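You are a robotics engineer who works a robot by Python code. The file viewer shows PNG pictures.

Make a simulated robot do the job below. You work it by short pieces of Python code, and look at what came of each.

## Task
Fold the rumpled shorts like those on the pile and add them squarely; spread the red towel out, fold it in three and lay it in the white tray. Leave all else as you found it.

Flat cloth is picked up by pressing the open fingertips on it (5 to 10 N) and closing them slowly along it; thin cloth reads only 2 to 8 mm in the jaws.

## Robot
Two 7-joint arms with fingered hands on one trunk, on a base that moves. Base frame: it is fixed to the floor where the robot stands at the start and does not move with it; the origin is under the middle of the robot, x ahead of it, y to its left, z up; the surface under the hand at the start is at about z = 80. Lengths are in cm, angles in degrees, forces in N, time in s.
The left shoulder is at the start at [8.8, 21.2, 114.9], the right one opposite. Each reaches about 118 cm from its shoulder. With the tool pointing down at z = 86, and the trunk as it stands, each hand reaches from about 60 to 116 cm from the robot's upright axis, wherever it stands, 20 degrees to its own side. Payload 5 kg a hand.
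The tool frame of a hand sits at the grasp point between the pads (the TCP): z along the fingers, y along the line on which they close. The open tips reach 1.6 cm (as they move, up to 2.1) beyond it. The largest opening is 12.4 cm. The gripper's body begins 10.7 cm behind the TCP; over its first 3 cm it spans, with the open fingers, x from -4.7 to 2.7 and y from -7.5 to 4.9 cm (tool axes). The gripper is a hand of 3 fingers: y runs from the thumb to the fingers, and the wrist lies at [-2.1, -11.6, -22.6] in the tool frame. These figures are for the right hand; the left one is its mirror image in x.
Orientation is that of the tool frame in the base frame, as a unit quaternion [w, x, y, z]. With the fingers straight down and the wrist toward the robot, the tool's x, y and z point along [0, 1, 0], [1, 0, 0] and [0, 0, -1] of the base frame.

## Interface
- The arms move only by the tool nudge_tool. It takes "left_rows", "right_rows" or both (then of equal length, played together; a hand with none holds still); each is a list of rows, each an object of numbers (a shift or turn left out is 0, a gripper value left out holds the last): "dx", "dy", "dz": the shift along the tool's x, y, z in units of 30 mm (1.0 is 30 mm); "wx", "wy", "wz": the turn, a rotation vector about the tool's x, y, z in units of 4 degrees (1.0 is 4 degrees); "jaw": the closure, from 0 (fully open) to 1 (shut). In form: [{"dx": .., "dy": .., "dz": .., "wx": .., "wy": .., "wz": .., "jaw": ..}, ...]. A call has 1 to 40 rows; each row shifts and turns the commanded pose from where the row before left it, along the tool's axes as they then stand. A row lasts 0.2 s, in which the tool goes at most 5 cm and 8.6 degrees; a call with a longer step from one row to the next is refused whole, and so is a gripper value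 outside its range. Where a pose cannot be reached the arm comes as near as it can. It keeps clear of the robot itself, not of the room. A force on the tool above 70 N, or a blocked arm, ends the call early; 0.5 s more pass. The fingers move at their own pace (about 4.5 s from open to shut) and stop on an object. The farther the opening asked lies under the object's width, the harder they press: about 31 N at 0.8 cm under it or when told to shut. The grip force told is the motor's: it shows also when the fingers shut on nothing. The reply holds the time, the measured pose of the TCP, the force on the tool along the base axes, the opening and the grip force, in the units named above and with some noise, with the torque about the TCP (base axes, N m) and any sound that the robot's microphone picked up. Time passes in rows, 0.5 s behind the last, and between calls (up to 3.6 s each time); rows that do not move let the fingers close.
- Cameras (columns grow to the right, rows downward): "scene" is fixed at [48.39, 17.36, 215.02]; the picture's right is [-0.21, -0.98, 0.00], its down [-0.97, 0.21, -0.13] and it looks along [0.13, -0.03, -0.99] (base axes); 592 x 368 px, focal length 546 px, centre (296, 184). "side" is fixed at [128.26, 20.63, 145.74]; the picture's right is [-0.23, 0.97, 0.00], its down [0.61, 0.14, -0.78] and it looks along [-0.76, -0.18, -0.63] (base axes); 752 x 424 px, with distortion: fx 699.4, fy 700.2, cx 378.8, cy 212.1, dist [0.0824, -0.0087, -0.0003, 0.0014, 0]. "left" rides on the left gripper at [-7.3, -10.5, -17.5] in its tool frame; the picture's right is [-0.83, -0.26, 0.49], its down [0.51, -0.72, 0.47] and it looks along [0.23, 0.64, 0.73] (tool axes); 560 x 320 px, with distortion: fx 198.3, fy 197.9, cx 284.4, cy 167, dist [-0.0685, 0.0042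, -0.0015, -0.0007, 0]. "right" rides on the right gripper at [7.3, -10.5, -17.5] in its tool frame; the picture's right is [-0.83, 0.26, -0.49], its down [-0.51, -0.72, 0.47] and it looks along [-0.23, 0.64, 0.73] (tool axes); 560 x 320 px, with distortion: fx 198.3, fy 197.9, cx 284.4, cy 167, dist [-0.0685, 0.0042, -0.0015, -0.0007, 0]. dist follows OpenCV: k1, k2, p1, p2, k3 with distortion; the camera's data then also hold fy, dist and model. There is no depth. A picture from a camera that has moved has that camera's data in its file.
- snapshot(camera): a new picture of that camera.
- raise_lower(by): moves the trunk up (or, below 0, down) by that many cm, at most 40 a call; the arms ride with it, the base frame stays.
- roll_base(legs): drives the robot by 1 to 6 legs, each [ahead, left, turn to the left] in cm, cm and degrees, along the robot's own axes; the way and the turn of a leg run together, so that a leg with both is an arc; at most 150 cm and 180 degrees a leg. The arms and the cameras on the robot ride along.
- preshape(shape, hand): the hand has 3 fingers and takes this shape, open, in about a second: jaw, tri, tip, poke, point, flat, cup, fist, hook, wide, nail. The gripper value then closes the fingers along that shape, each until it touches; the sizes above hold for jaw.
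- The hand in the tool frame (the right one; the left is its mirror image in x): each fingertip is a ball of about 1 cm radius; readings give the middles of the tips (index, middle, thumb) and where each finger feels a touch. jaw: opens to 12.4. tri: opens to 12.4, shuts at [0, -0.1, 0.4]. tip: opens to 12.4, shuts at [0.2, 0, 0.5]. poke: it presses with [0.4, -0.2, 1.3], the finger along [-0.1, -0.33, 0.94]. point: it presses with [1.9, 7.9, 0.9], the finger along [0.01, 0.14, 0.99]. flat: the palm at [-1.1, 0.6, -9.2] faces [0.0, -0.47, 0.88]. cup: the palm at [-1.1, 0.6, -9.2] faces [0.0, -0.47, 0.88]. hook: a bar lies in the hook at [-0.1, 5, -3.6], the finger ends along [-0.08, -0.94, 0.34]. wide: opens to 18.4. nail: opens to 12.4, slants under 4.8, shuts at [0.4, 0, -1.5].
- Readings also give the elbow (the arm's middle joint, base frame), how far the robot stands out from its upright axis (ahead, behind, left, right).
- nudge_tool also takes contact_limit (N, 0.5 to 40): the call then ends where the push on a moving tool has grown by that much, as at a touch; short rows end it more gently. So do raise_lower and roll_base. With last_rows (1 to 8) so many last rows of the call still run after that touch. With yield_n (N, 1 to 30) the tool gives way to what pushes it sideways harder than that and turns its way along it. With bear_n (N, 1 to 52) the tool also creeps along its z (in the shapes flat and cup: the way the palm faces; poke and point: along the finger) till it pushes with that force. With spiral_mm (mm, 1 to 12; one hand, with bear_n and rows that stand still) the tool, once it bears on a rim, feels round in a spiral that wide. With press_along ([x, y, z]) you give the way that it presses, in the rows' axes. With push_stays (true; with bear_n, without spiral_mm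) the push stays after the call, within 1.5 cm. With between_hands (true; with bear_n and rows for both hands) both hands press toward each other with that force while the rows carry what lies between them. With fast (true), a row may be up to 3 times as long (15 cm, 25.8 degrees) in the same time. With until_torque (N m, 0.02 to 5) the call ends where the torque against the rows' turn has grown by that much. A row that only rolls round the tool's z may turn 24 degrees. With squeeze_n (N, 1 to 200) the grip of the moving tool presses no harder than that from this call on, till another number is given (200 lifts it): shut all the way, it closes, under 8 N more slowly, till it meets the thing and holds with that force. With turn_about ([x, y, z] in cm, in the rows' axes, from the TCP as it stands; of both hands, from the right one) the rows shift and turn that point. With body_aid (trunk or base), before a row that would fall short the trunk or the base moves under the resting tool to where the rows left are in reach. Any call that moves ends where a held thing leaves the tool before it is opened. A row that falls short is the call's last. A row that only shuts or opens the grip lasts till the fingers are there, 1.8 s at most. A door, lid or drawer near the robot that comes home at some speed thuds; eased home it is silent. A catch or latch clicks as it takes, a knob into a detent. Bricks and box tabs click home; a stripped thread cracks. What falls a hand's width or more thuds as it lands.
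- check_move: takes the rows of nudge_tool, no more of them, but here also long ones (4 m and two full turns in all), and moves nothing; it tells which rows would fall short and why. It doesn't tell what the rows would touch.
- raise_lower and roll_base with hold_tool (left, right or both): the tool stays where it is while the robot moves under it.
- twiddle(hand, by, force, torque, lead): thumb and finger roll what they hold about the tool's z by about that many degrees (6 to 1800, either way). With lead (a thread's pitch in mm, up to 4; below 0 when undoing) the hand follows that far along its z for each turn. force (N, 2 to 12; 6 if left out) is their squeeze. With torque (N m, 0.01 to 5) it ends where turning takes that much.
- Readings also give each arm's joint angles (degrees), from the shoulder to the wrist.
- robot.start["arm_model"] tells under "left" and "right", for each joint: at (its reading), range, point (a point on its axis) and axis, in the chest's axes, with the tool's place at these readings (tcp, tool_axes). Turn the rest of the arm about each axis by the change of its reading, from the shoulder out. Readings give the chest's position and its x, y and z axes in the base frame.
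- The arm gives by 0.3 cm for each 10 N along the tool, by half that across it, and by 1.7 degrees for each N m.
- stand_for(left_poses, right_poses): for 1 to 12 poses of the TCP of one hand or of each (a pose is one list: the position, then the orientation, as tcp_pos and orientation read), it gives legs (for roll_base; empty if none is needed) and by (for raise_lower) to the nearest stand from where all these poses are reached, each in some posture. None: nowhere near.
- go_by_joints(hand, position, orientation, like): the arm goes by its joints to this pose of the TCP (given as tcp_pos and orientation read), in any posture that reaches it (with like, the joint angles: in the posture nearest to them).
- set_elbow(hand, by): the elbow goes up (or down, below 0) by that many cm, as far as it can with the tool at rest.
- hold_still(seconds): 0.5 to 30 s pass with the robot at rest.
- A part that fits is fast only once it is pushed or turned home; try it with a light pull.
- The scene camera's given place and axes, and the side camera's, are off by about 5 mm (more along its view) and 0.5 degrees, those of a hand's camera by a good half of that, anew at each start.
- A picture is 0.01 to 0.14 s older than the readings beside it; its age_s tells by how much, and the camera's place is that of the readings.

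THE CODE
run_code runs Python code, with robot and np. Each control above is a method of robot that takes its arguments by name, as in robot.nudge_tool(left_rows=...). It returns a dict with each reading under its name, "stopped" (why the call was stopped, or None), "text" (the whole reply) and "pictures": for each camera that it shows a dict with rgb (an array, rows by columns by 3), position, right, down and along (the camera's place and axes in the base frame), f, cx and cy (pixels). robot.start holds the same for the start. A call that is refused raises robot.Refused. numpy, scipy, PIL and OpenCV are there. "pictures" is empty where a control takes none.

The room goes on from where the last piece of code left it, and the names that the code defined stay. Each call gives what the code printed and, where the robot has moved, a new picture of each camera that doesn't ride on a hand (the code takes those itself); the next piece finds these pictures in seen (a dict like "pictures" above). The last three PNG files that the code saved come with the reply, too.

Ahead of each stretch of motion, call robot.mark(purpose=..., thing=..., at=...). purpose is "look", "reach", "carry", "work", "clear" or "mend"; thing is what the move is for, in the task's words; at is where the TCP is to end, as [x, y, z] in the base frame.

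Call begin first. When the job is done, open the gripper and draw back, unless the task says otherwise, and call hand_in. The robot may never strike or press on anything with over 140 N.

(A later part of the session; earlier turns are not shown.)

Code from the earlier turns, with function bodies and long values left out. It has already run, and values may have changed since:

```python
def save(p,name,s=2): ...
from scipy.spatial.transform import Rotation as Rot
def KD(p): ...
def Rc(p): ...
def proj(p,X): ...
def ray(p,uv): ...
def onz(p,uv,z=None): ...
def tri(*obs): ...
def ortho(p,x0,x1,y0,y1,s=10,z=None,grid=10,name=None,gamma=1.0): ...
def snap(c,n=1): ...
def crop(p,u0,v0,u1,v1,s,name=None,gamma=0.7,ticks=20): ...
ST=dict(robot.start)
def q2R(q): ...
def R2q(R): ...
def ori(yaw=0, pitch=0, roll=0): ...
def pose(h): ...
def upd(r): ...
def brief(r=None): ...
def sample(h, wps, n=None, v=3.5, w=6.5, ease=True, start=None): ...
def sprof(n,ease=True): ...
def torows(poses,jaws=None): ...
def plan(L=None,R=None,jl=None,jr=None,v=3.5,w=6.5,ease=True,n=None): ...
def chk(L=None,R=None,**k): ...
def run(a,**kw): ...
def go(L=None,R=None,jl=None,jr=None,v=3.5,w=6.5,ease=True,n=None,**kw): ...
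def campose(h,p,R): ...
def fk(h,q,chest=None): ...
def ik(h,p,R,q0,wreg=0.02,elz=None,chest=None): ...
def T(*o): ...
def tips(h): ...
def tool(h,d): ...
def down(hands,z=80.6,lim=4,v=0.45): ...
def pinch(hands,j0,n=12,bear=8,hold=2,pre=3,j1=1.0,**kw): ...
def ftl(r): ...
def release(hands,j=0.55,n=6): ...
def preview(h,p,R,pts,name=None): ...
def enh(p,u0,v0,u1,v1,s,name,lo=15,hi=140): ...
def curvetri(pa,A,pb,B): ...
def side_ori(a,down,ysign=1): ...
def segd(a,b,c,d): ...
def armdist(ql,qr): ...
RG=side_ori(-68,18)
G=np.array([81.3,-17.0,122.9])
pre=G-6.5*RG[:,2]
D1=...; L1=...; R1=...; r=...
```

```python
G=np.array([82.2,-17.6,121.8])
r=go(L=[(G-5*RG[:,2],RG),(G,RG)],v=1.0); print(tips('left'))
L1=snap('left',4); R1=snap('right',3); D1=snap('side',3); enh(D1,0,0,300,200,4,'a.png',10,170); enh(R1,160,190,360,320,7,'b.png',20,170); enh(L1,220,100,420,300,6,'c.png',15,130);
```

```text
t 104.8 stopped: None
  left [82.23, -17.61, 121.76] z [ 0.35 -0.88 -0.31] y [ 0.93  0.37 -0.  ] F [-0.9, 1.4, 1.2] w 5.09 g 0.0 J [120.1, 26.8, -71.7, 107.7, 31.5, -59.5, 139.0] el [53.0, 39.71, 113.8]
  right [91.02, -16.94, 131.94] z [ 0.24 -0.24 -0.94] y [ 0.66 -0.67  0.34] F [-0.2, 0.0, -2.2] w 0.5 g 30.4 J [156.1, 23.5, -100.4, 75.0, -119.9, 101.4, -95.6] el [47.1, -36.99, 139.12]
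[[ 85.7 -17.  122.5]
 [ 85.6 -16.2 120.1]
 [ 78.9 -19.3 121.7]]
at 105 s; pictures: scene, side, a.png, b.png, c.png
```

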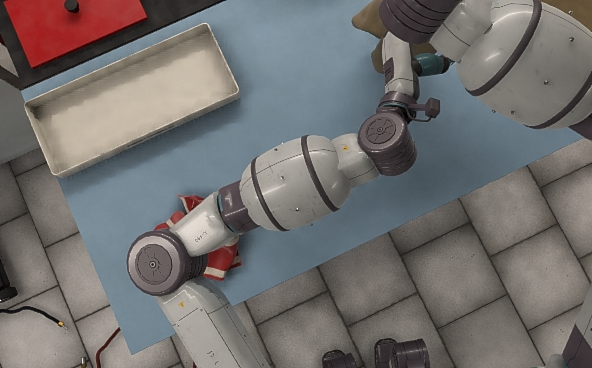

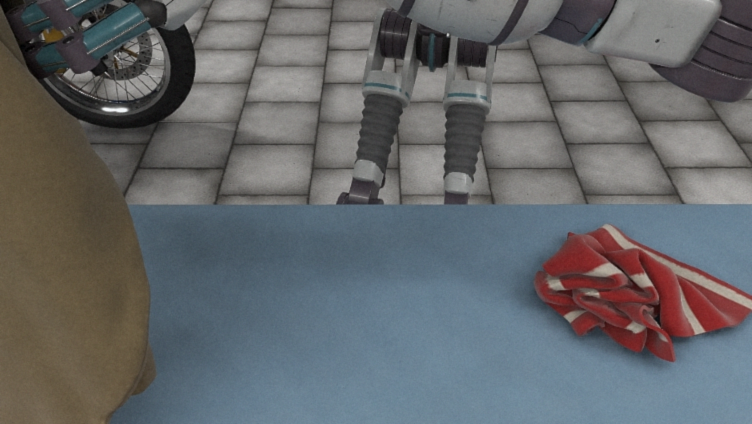

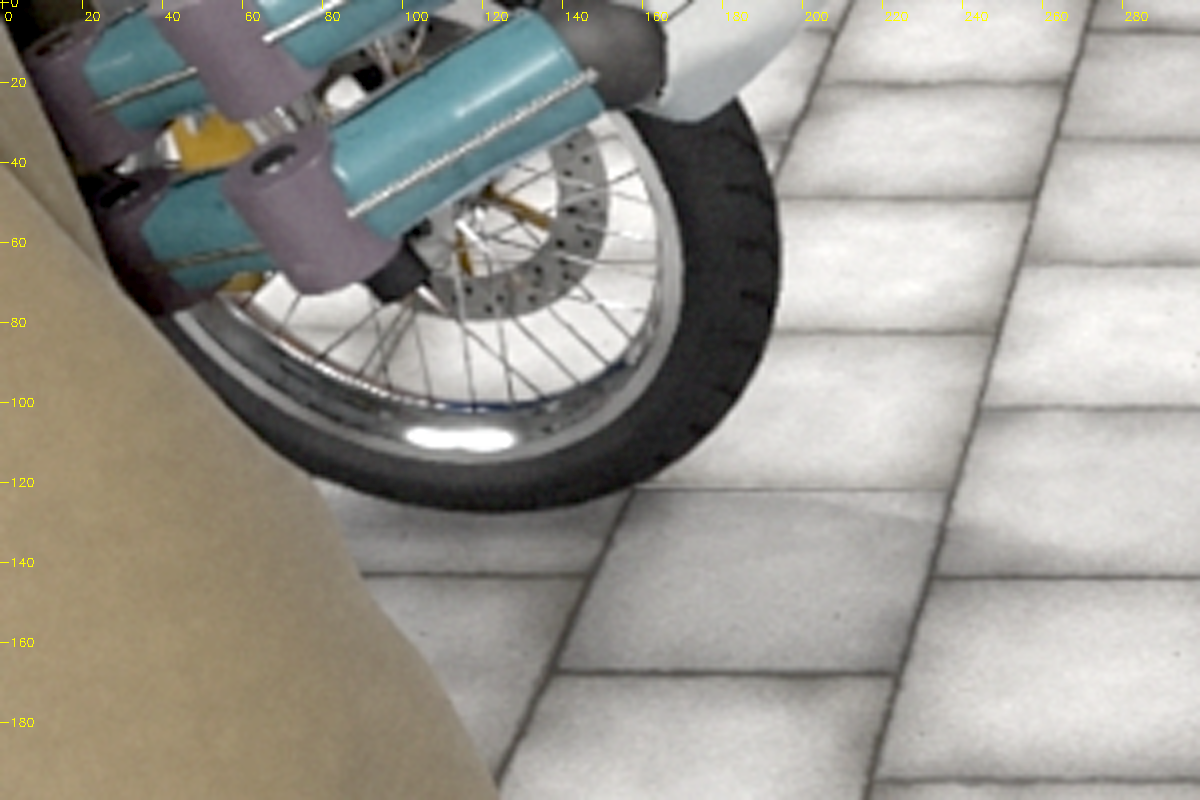

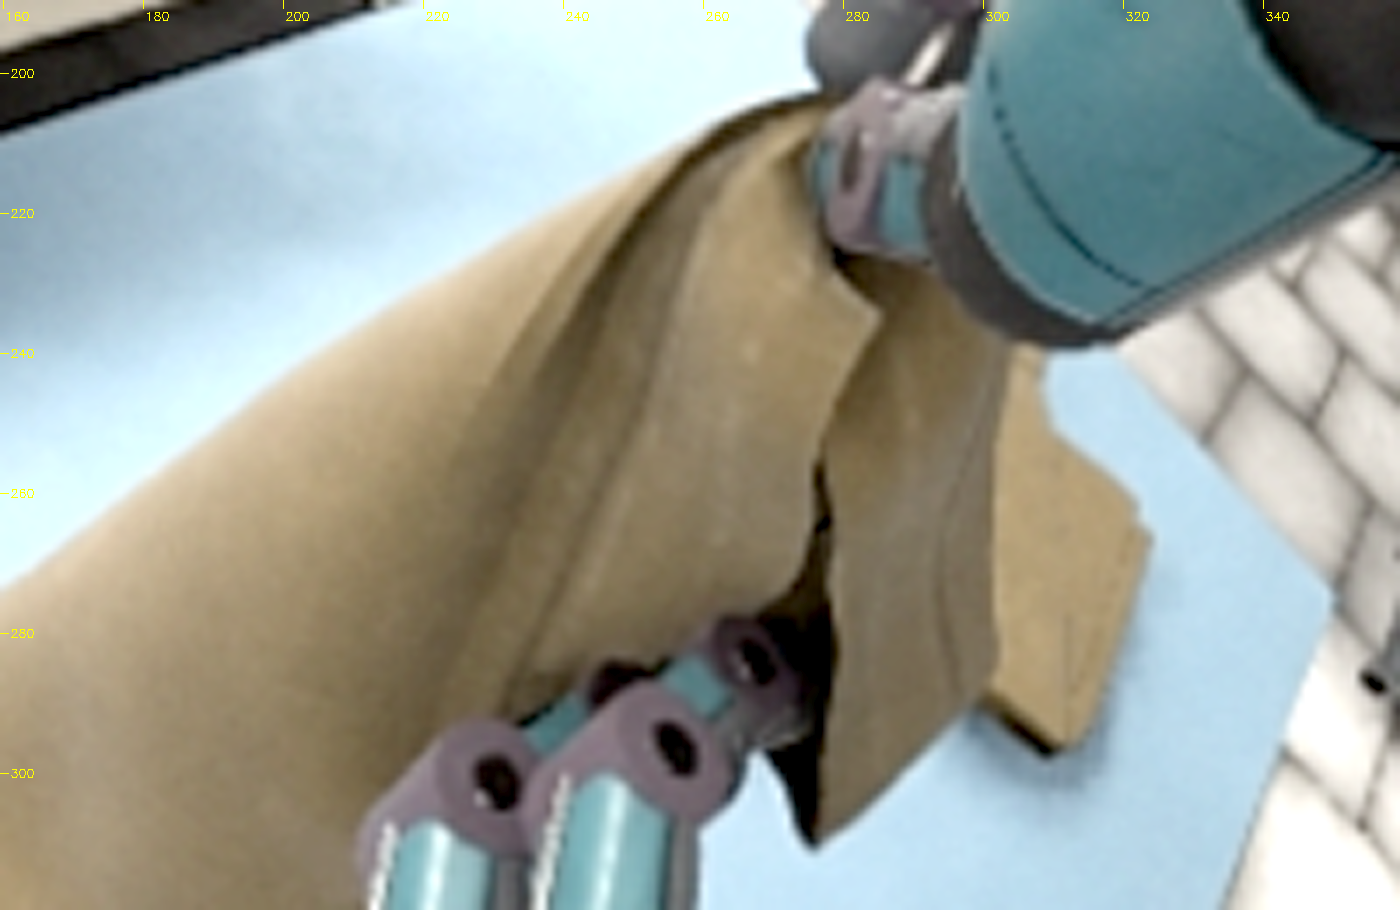

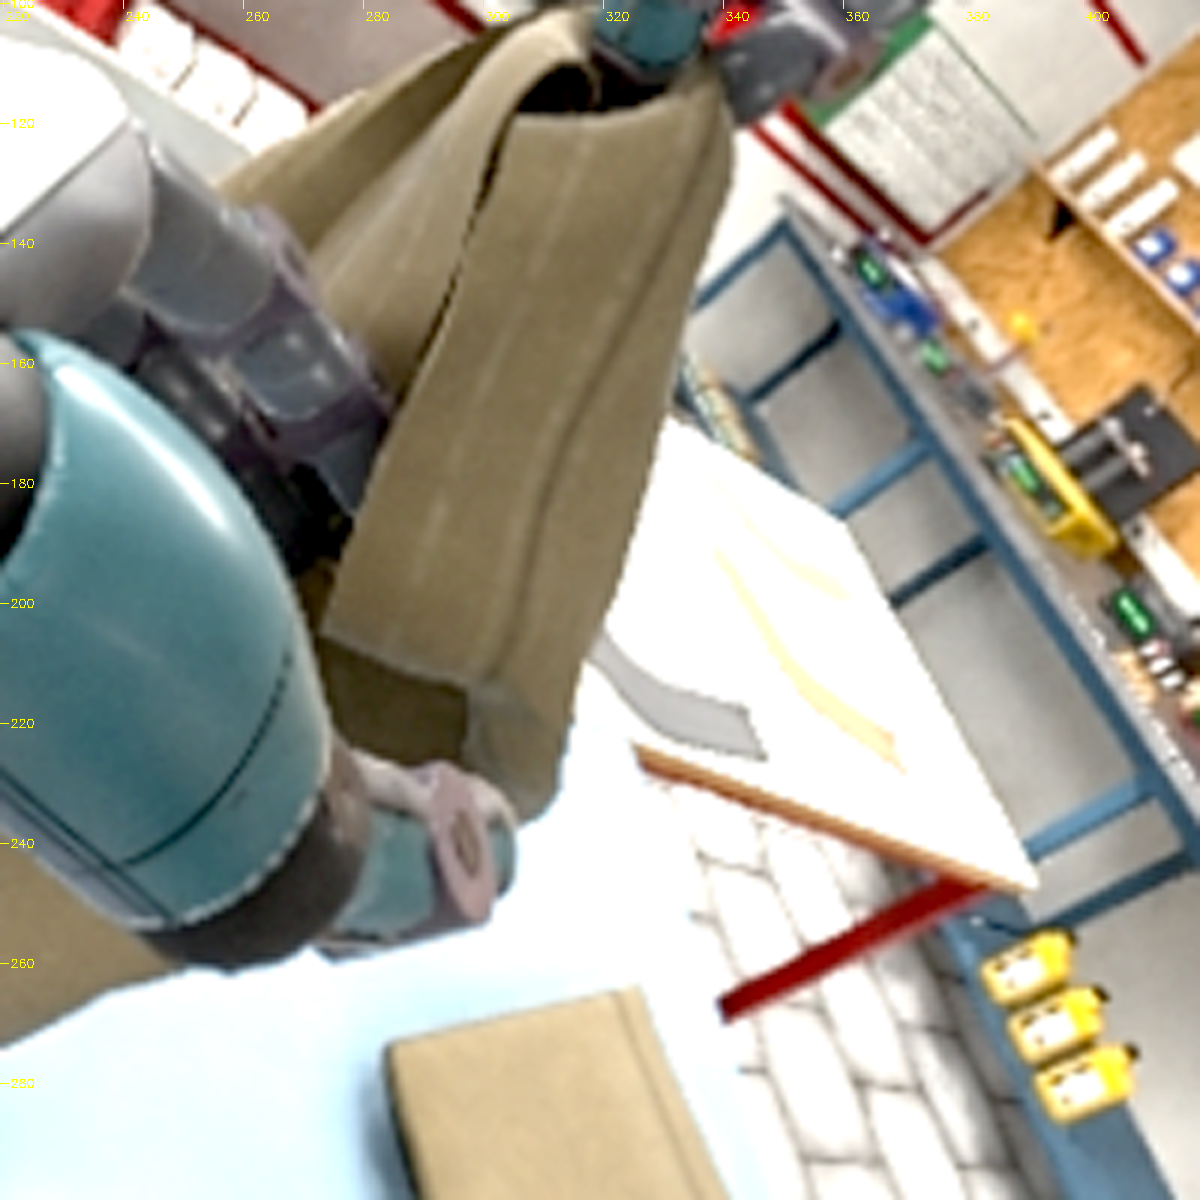

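```python
def intool(h,X):
    p,R=pose(h); return (R.T@(np.array(X)-p)).round(1)
for a,b in [((273,205),(276,311)),((301,213),(300,288))]:
    X,res=tri((L1,a),(R1,b)); print(X.round(1),res,intool('left',X))
print(proj(R1,tips('left')),proj(L1,tips('left')))
```

```text
[ 83.  -17.3 120.9] [np.float64(0.33146336793375203), np.float64(0.3314633679337629)] [0.9 0.8 0.3]
[ 83.4 -21.2 121.9] [np.float64(0.7257627620639261), np.float64(0.7257627620639076)] [-1.3 -0.2  3.5]
[[267.42086688 288.04930601]
 [253.57214982 298.76683904]
 [305.93407897 334.03530641]] [[283.87152957 180.02373482]
 [266.4319253  188.74686803]
 [294.45476674 239.77551241]]
at 105 s; pictures: none, as the robot has not moved
```

```python
r=go(L=[(tool('left',[-1.2,0,1.5]),None)],jl=0.85,n=7); print(tips('left'))
L1=snap('left',4); R1=snap('right',3); enh(R1,160,190,360,320,7,'b.png',20,170); enh(L1,220,100,420,300,6,'c.png',15,130);
```

```text
t 106.9 stopped: None
  left [82.92, -19.27, 122.47] z [ 0.35 -0.88 -0.31] y [ 0.93  0.37 -0.  ] F [-1.2, 1.5, 0.8] w 1.85 g 0.2 J [120.8, 24.6, -72.0, 105.4, 31.6, -59.5, 138.9] el [53.69, 37.98, 114.4]
  right [91.02, -16.96, 131.94] z [ 0.24 -0.24 -0.94] y [ 0.66 -0.67  0.34] F [-0.2, 0.2, -2.2] w 0.5 g 31.0 J [156.0, 23.5, -100.5, 75.1, -119.9, 101.4, -95.5] el [47.1, -36.99, 139.12]
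[[ 85.  -19.3 123.1]
 [ 84.6 -18.6 120.9]
 [ 81.2 -20.2 122.4]]
at 108 s; pictures: scene, side, b.png, c.png
```

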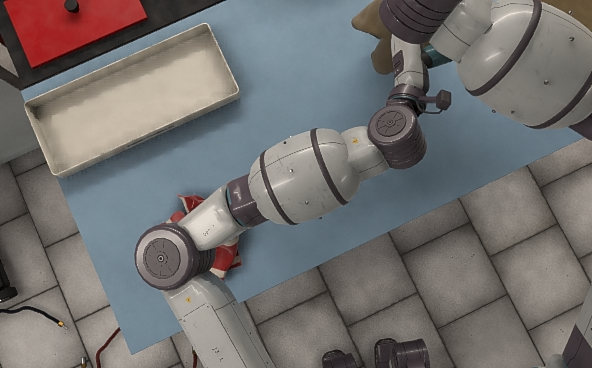

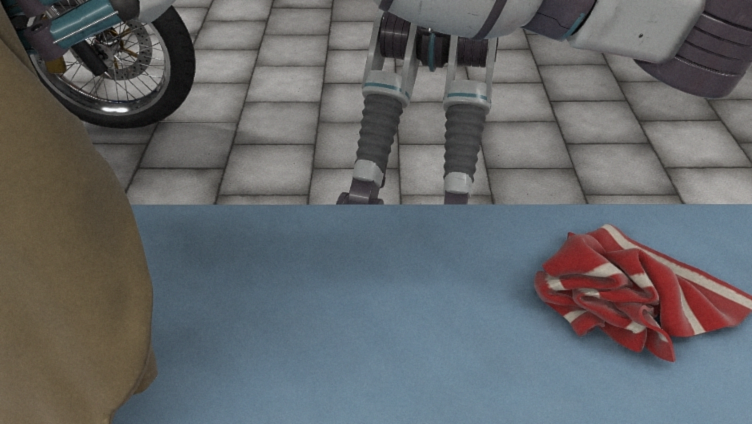

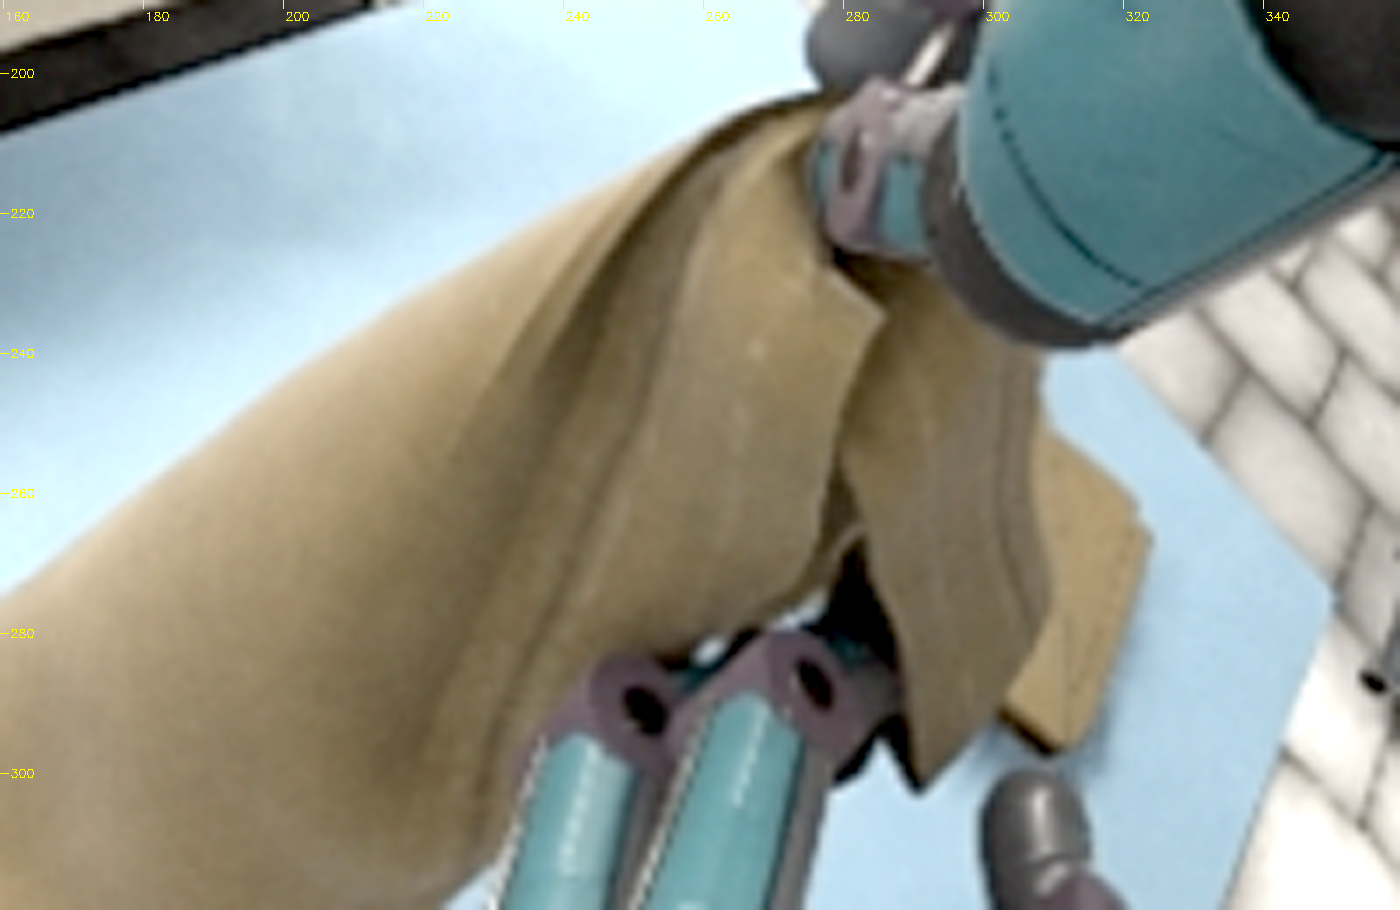

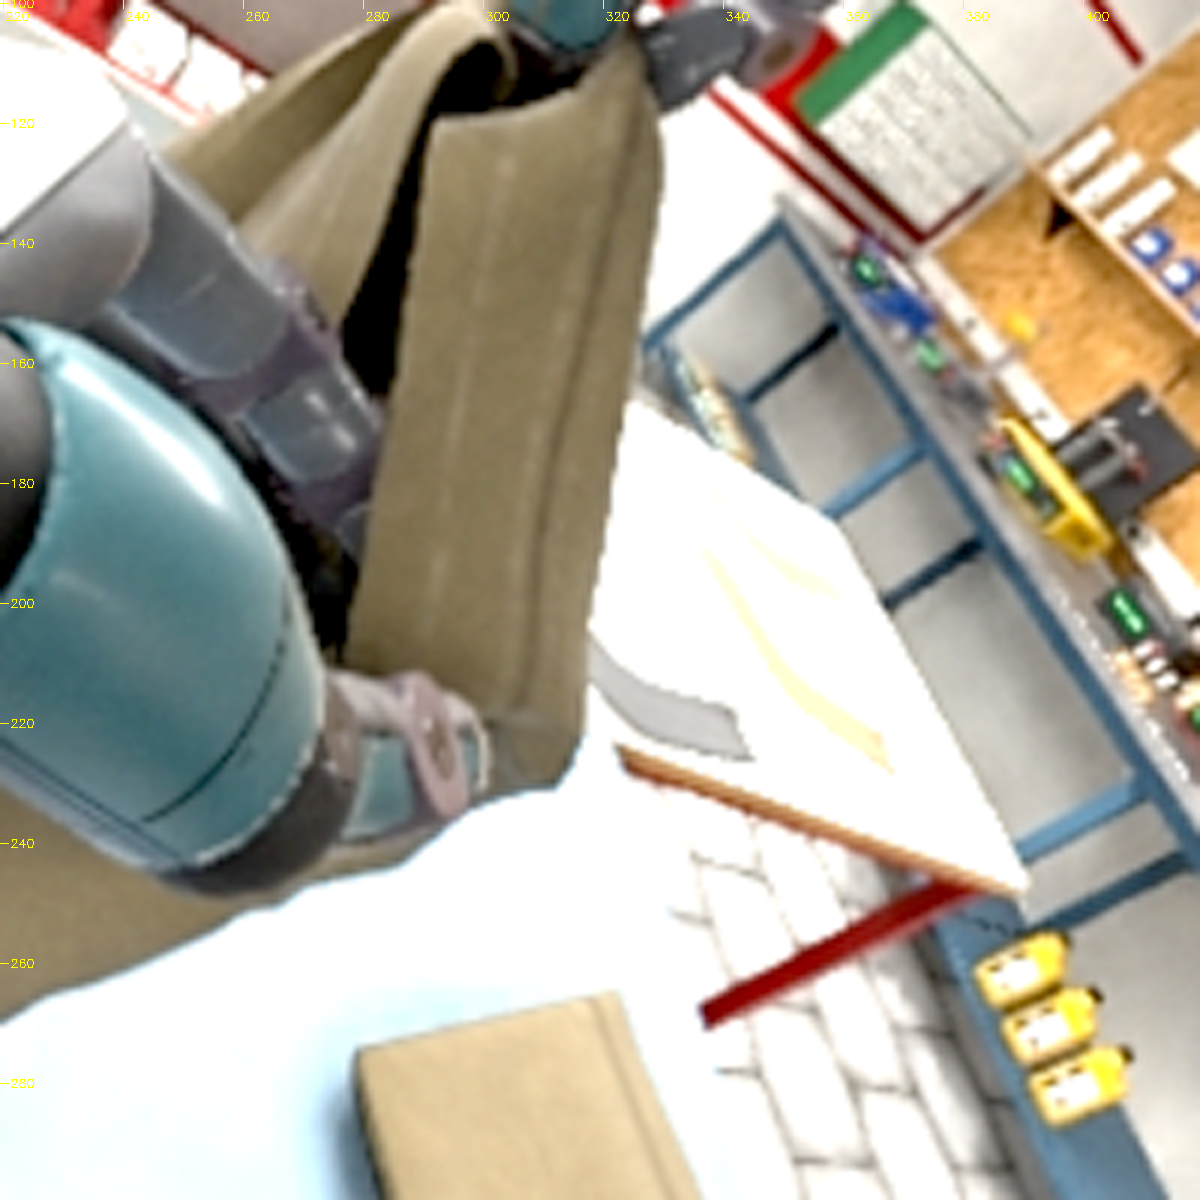

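```python
robot.mark(purpose='mend',thing='rumpled shorts, take the waist corner from below',at=[82.6,-17.5,122.3])
r=go(L=[((81.6,-13.5,121.5),RG),((81.8,-13.8,117.6),RG),((82.6,-17.5,116.8),RG)],jl=0.55,v=1.3); print(tips('left'))
L1=snap('left',4); R1=snap('right',3); D1=snap('side',3); enh(D1,0,0,300,200,4,'a.png',10,170); enh(R1,160,190,360,320,7,'b.png',20,170); enh(L1,220,60,420,260,6,'c.png',15,130);
```

```text
t 110.7 stopped: None
  left [82.65, -17.49, 116.8] z [ 0.36 -0.88 -0.31] y [ 0.93  0.38 -0.  ] F [-1.3, 1.1, 1.3] w 5.45 g 0.0 J [116.4, 27.5, -73.6, 108.4, 26.7, -57.5, 141.0] el [52.59, 40.21, 110.9]
  right [91.02, -16.95, 131.95] z [ 0.24 -0.24 -0.94] y [ 0.66 -0.67  0.34] F [0.0, 0.0, -2.3] w 0.5 g 30.6 J [156.1, 23.5, -100.4, 75.0, -119.9, 101.4, -95.6] el [47.1, -36.99, 139.12]
[[ 86.3 -16.7 117.2]
 [ 86.  -16.1 115.2]
 [ 79.2 -19.3 116.7]]
at 113 s; pictures: scene, side, a.png, b.png, c.png
```

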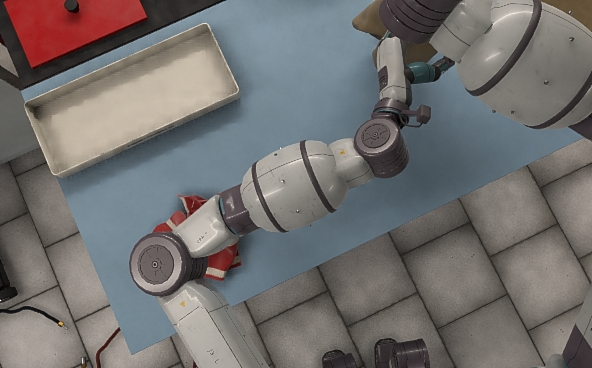

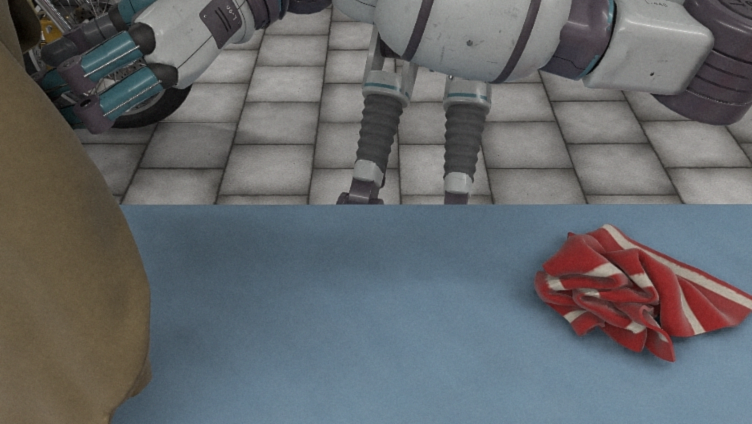

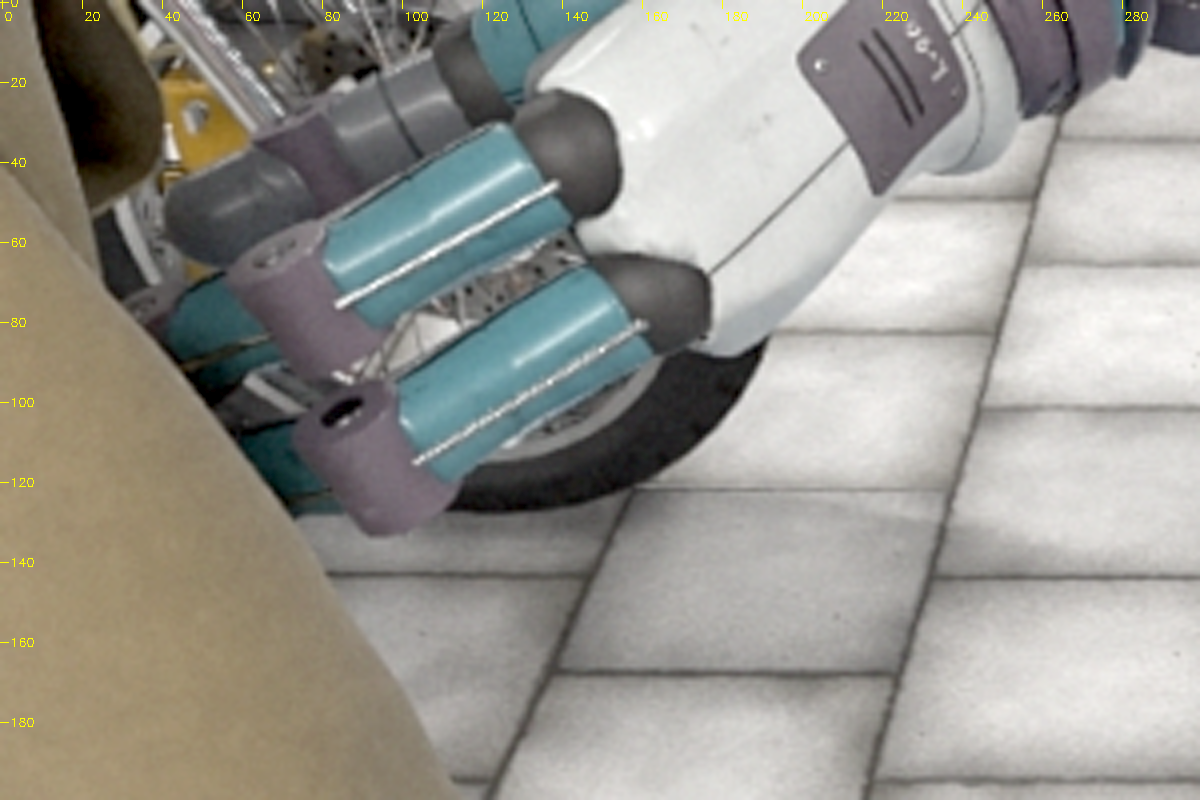

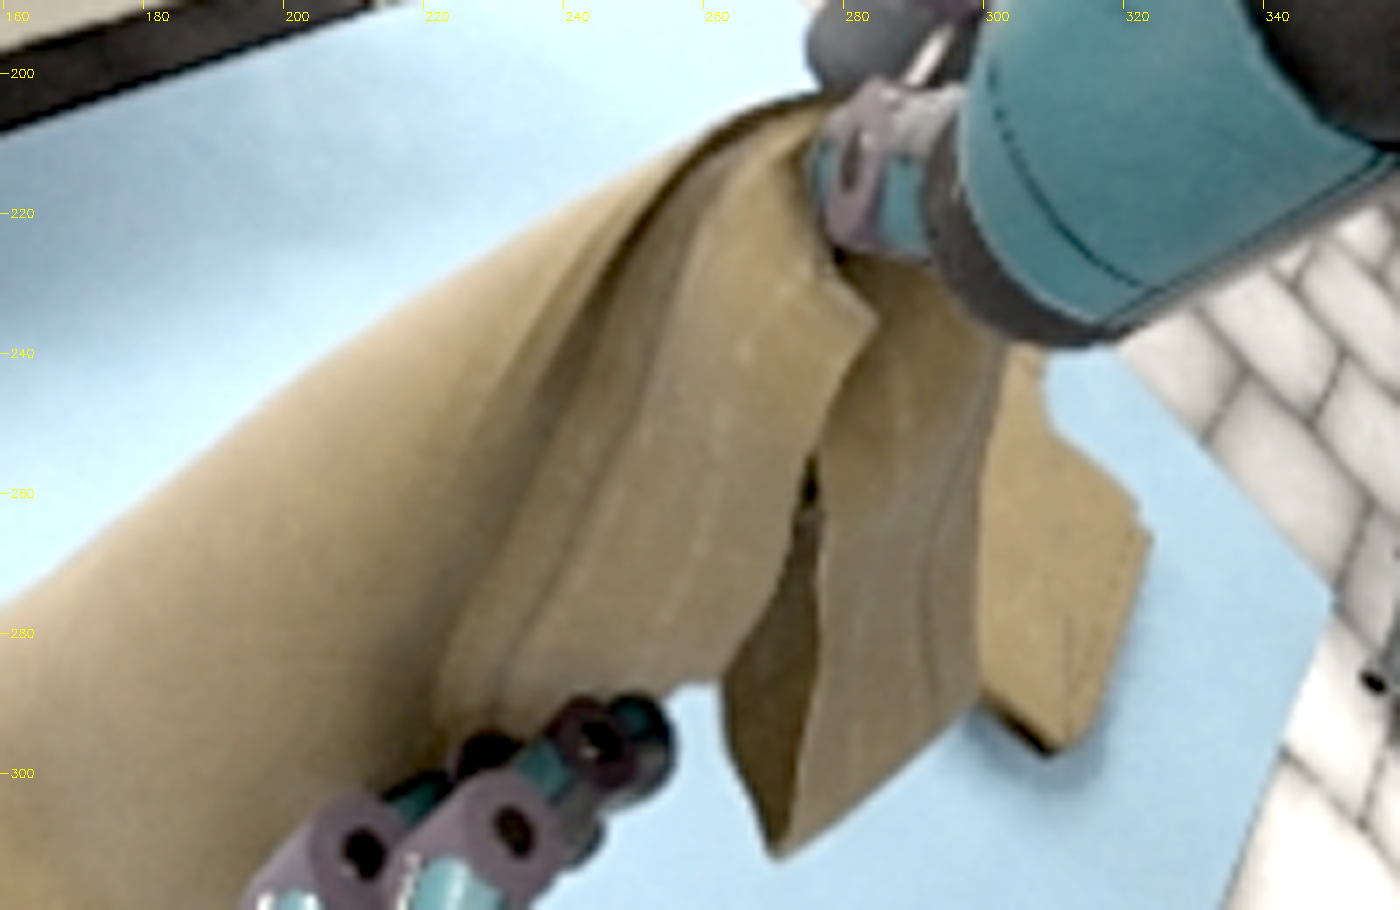

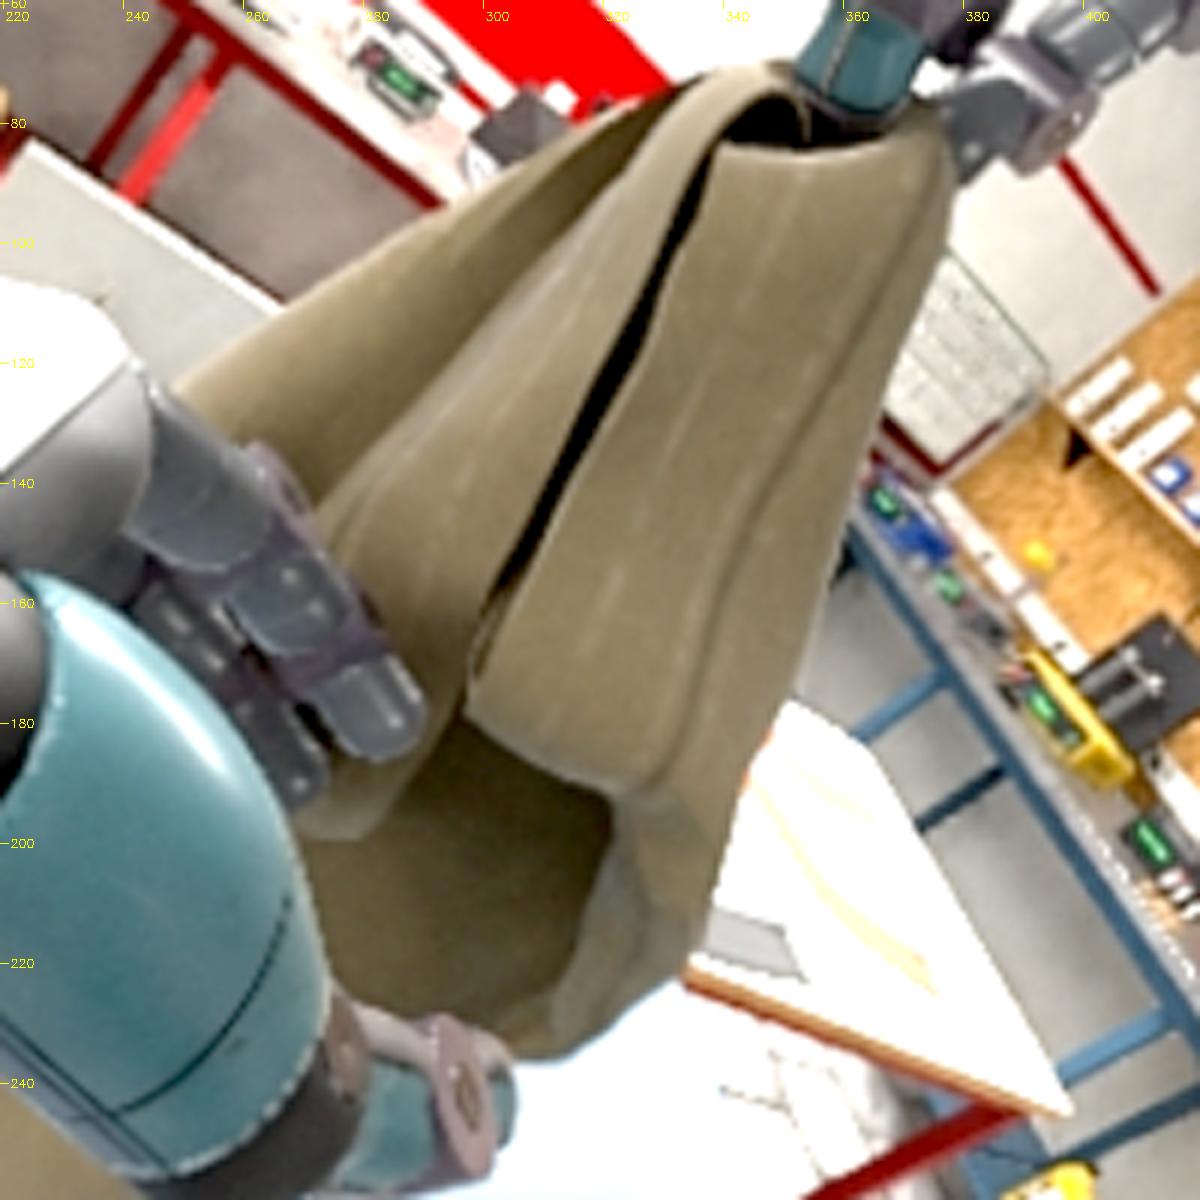

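```python
for a,b in [((297,178),(270,312)),((325,192),(297,290))]:
    X,res=tri((L1,a),(R1,b)); print(X.round(1),np.round(res,2),intool('left',X))
print('inner'); curvetri(R1,[(262,286),(263,296),(267,306)],L1,[(312,140),(300,162),(298,170),(297,178)])
print('outer'); curvetri(R1,[(276,280),(275,296),(273,308)],L1,[(326,118),(313,144),(302,165),(297,178)])
print('WB'); curvetri(R1,[(270,275),(265,283),(258,287)],L1,[(330,100),(312,138),(299,163),(295,181),(280,199)])
print(T((L1,(297,178)),(D1,(39,33))))
```

```text
[ 83.3 -16.7 120.5] [0.34 0.34] [-3.4  0.9 -1.6]
[ 83.6 -20.9 121.3] [0.91 0.91] [-5.3 -0.4  1.9]
inner
(262, 286) [ 86.2 -15.8 123.4] 0.0
(263, 296) [ 85.2 -15.7 122.9] 0.0
(267, 306) [ 84.1 -15.2 123.4] 0.0
outer
(276, 280) [ 85.8 -15.3 126.4] 0.26
(275, 296) [ 84.6 -14.6 126.2] 0.0
(273, 308) [ 83.7 -15.  124.5] 0.0
WB
(270, 275) [ 86.4 -14.3 127.5] 0.0
(265, 283) [ 86.2 -15.1 125.1] 0.0
(258, 287) [ 86.4 -16.3 122. ] 0.0
(array([ 83.3, -16.8, 120.9]), array([0.61, 0.61]))
at 113 s; pictures: none, as the robot has not moved
```

```python
RG2=side_ori(-60,18)
r=go(L=[((82.4,-19.9,117.8),RG2),((82.4,-20.1,122.6),RG2)],jl=0.66,v=1.0); print(tips('left'))
L1=snap('left',4); R1=snap('right',3); D1=snap('side',3); enh(R1,160,190,360,320,7,'b.png',20,170); enh(L1,220,80,420,280,6,'c.png',15,130);
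```

```text
t 115.1 stopped: None
  left [82.34, -20.11, 122.62] z [ 0.48 -0.82 -0.31] y [0.87 0.5  0.  ] F [-1.3, 0.5, 1.0] w 4.34 g 0.1 J [120.7, 20.9, -71.8, 106.7, 25.2, -70.7, 144.6] el [54.71, 35.0, 114.19]
  right [91.01, -16.95, 131.95] z [ 0.24 -0.24 -0.94] y [ 0.66 -0.67  0.34] F [-0.1, 0.1, -2.1] w 0.5 g 31.2 J [156.1, 23.4, -100.4, 75.0, -119.9, 101.4, -95.6] el [47.1, -36.99, 139.12]
[[ 85.3 -19.2 123.2]
 [ 84.9 -18.5 121.2]
 [ 79.7 -21.9 122.5]]
at 117 s; pictures: scene, side, b.png, c.png
```

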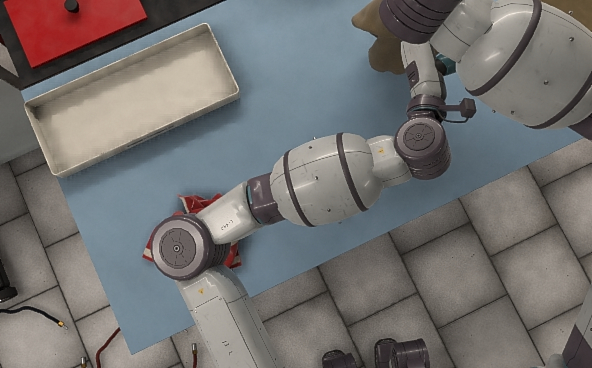

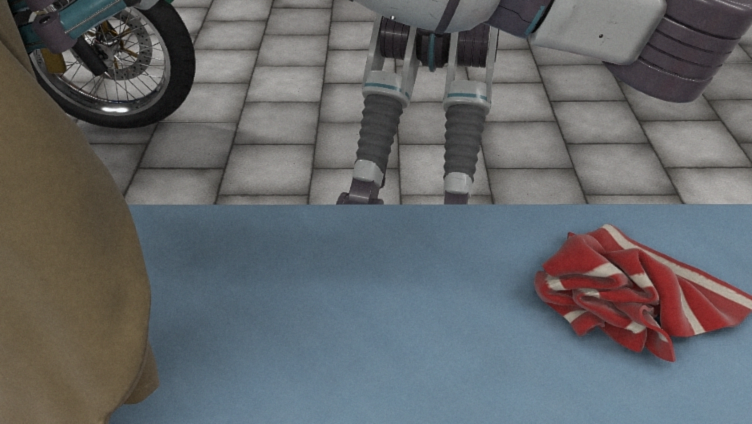

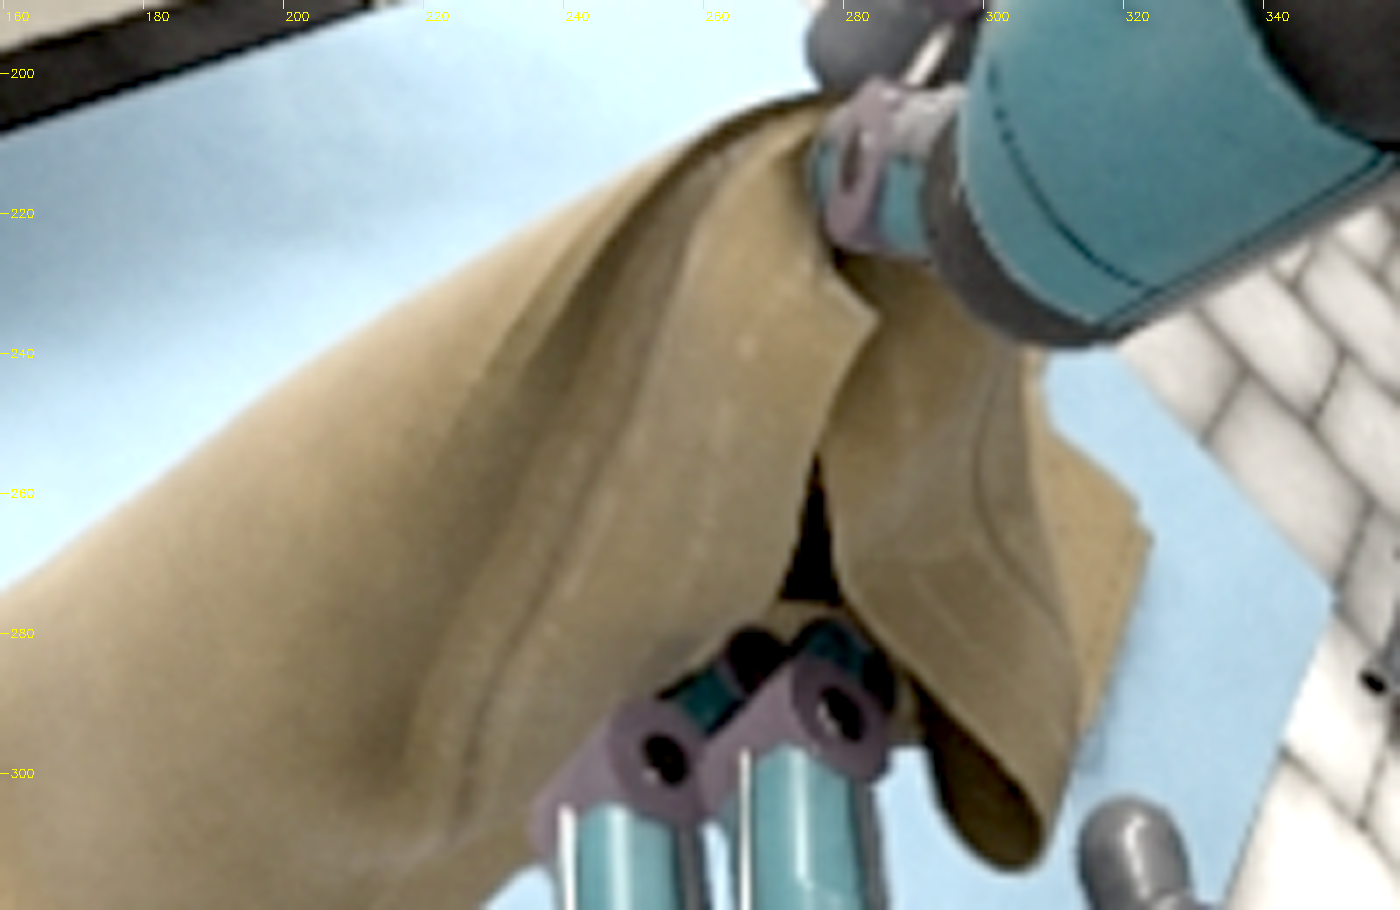

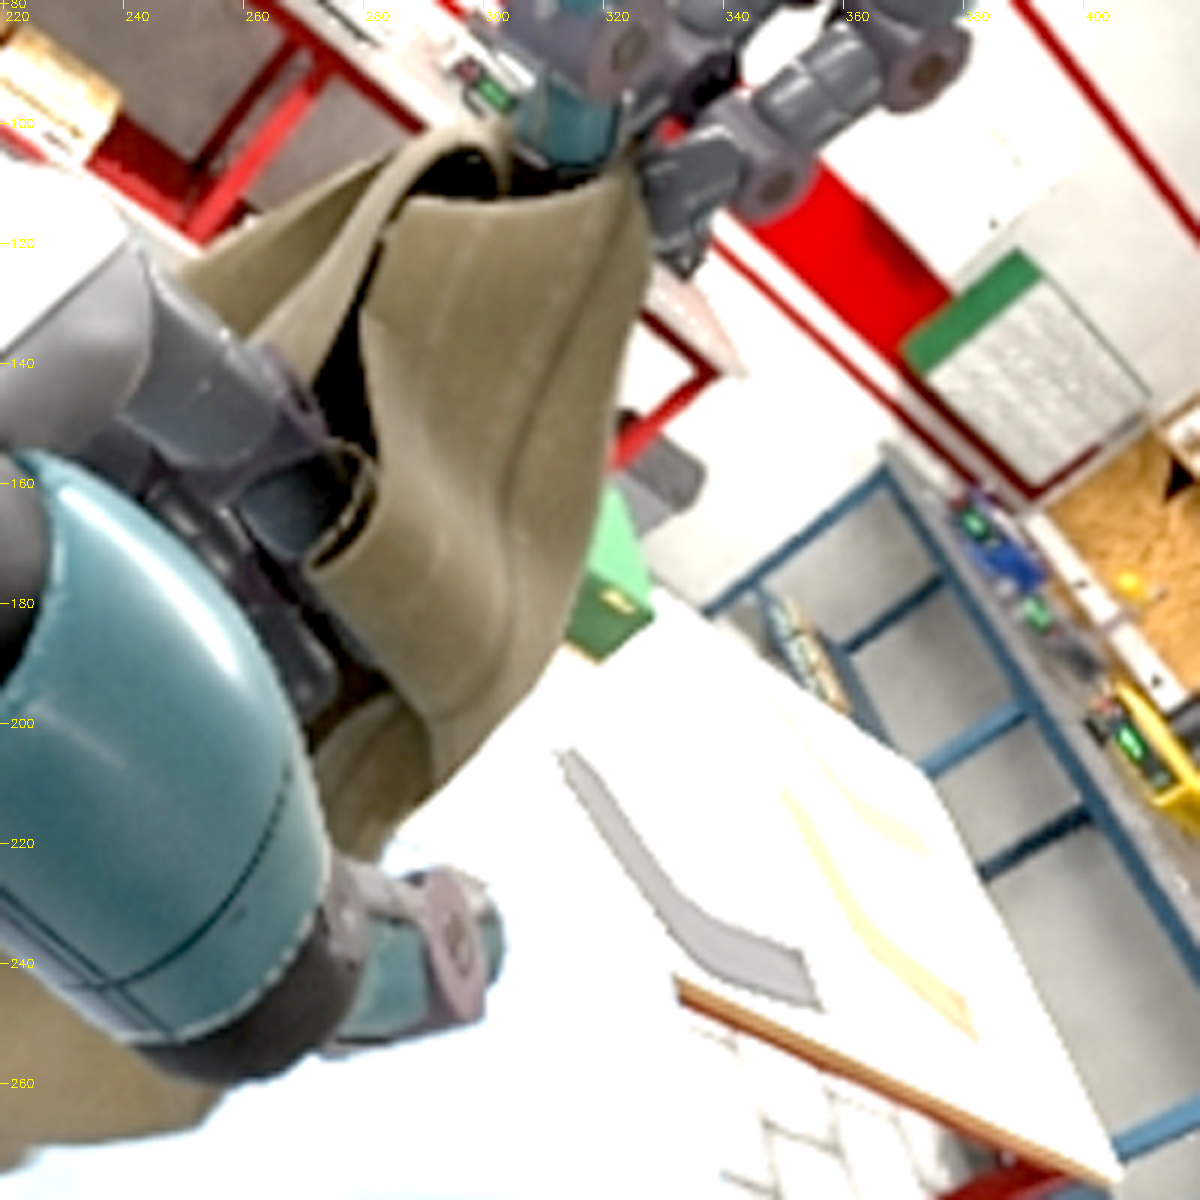

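```python
for a,b in [((271,174),(305,313)),((292,199),(313,291)),((281,162),(288,285)),((303,170),(304,272))]:
    X,res=tri((L1,a),(R1,b)); print(X.round(1),np.round(res,2),intool('left',X))
print([l for l in r['text'].split('\n') if 'allow' in l or 'touch' in l], ST['left_fingertips'])
def about(h,pt_tool,rotvec_tool_deg,shift=(0,0,0),base=None):
    p,R=pose(h) if base is None else base
    Rn=R@Rot.from_rotvec(np.radians(rotvec_tool_deg)).as_matrix(); c=p+R@np.array(pt_tool)
    return c-Rn@np.array(pt_tool)+R@np.array(shift),Rn
for ang in (-30,-45,-60):
    pr=about('left',ST['left_fingertips'][0],[0,0,ang]); print(ang,pr[0].round(1)); chk(L=[pr])
```

```text
[ 81.4 -16.7 125.8] [0.41 0.41] [-2.   0.9 -4.2]
[ 82.3 -20.5 124.6] [0.58 0.58] [-2.  -0.2 -0.3]
[ 84.7 -17.1 125.6] [0.16 0.16] [-2.4  3.5 -2.3]
[ 84.8 -19.5 126.5] [0.15 0.15] [-3.9  2.4 -0.5]
["left joints allow a turn about the tool's z of: [250.0, -10.0]"] [[-0.79, 3.01, 0.47], [1.44, 3.0, 0.35], [-0.01, -3.17, 0.27]]
-30 [ 82.6 -20.5 124.2]
left hand would fall short: row 4, 5, 6 (row 4: the arm would meet the other arm; short by 0.2 cm and 5.0 degrees; the last pose is in reach with the trunk moved by 5.0 cm; with body_aid the robot looks for a place from which the rows are in reach)
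left fingertips at the last pose, as now bent (base frame): [[85.3, -19.2, 123.3], [83.9, -19.2, 121.4], [80.5, -22.6, 125.6]]
-45 [ 83.  -20.6 124.9]
left hand would fall short: row 4, 5, 6, 7, 8 (row 4: the arm would meet the other arm; short by 0.3 cm and 6.0 degrees; the last pose is in reach with the trunk moved by 5.0 cm; with body_aid the robot looks for a place from which the rows are in reach)
left fingertips at the last pose, as now bent (base frame): [[85.2, -19.2, 123.3], [83.6, -19.5, 121.7], [81.4, -22.5, 126.9]]
-60 [ 83.5 -20.5 125.5]
left hand would fall short: row 4, 5, 6, 7, 8, 9, 10 (row 4: the arm would meet the other arm; short by 0.3 cm and 6.0 degrees; the last pose is in reach with the trunk moved by 5.0 cm; with body_aid the robot looks for a place from which the rows are in reach)
left fingertips at the last pose, as now bent (base frame): [[85.2, -19.2, 123.3], [83.3, -19.8, 122.2], [82.6, -22.3, 128.0]]
at 117 s; pictures: scene, side
```

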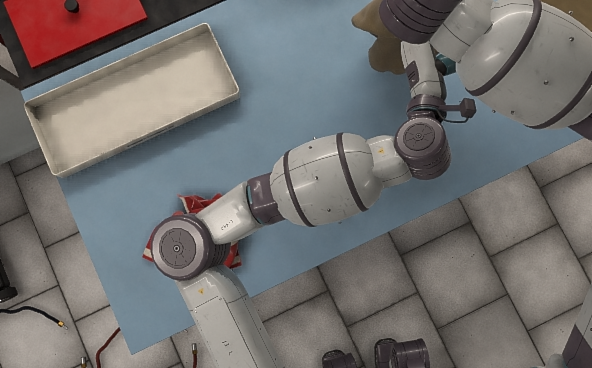

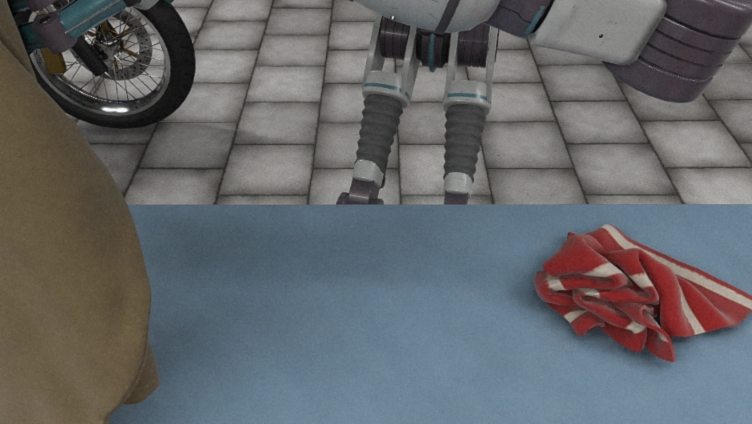

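```python
def rolled(a,dn,roll):
    return side_ori(a,dn)@Rot.from_euler('z',roll,degrees=True).as_matrix()
ft=np.array(ST['left_fingertips'][0]); c=tips('left')[0]
for a,dn,ro in [(-60,0,-50),(-60,-10,-55),(-70,-10,-55),(-50,-10,-55),(-75,-15,-60),(-85,-10,-60)]:
    R=rolled(a,dn,ro); p=c-R@ft
    print(a,dn,ro,p.round(1),ik('left',p,R,ST['left_joint angles'])); chk(L=[(p,R)])
```

```text
-60 0 -50 [ 82.9 -20.1 125. ] (array([111.,  14., -53., 102.,  42., -77., 172.]), 0.0, 0.0, array([ 55.,  30., 107.]))
every row is in reach
left fingertips at the last pose, as now bent (base frame): [[85.2, -19.2, 123.2], [83.7, -20.0, 121.8], [81.2, -21.3, 127.5]]
-60 -10 -55 [ 82.8 -19.7 125.1] (array([101.,  11., -44., 105.,  35., -74., 172.]), 0.0, 0.0, array([ 54.,  28., 100.]))
every row is in reach
left fingertips at the last pose, as now bent (base frame): [[85.3, -19.2, 123.2], [83.7, -20.3, 121.9], [81.1, -20.5, 127.7]]
-70 -10 -55 [ 82.8 -19.2 125.1] (array([107.,  19., -51., 102.,  52., -61., 167.]), 0.0, 0.0, array([ 54.,  34., 104.]))
every row is in reach
left fingertips at the last pose, as now bent (base frame): [[85.3, -19.2, 123.2], [83.5, -20.0, 121.9], [81.0, -19.7, 127.7]]
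-50 -10 -55 [ 83.  -20.1 125.1] (array([ 96.,   1., -39., 105.,  19., -84., 172.]), 0.0, 0.0, array([53., 20., 96.]))
every row is in reach
left fingertips at the last pose, as now bent (base frame): [[85.3, -19.2, 123.2], [83.9, -20.5, 121.9], [81.4, -21.1, 127.7]]
-75 -15 -60 [ 82.9 -18.8 125.2] (array([104.,  20., -48., 100.,  61., -55., 162.]), 0.0, 0.0, array([ 53.,  35., 102.]))
every row is in reach
left fingertips at the last pose, as now bent (base frame): [[85.3, -19.2, 123.2], [83.4, -19.9, 122.1], [81.2, -18.8, 128.0]]
-85 -10 -60 [ 83.  -18.5 125.3] (array([105.,  18., -44.,  93.,  75., -62., 144.]), 0.0, 0.0, array([ 54.,  33., 103.]))
every row is in reach
left fingertips at the last pose, as now bent (base frame): [[85.2, -19.2, 123.2], [83.3, -19.5, 122.1], [81.4, -18.5, 128.1]]
at 117 s; pictures: scene, side
```

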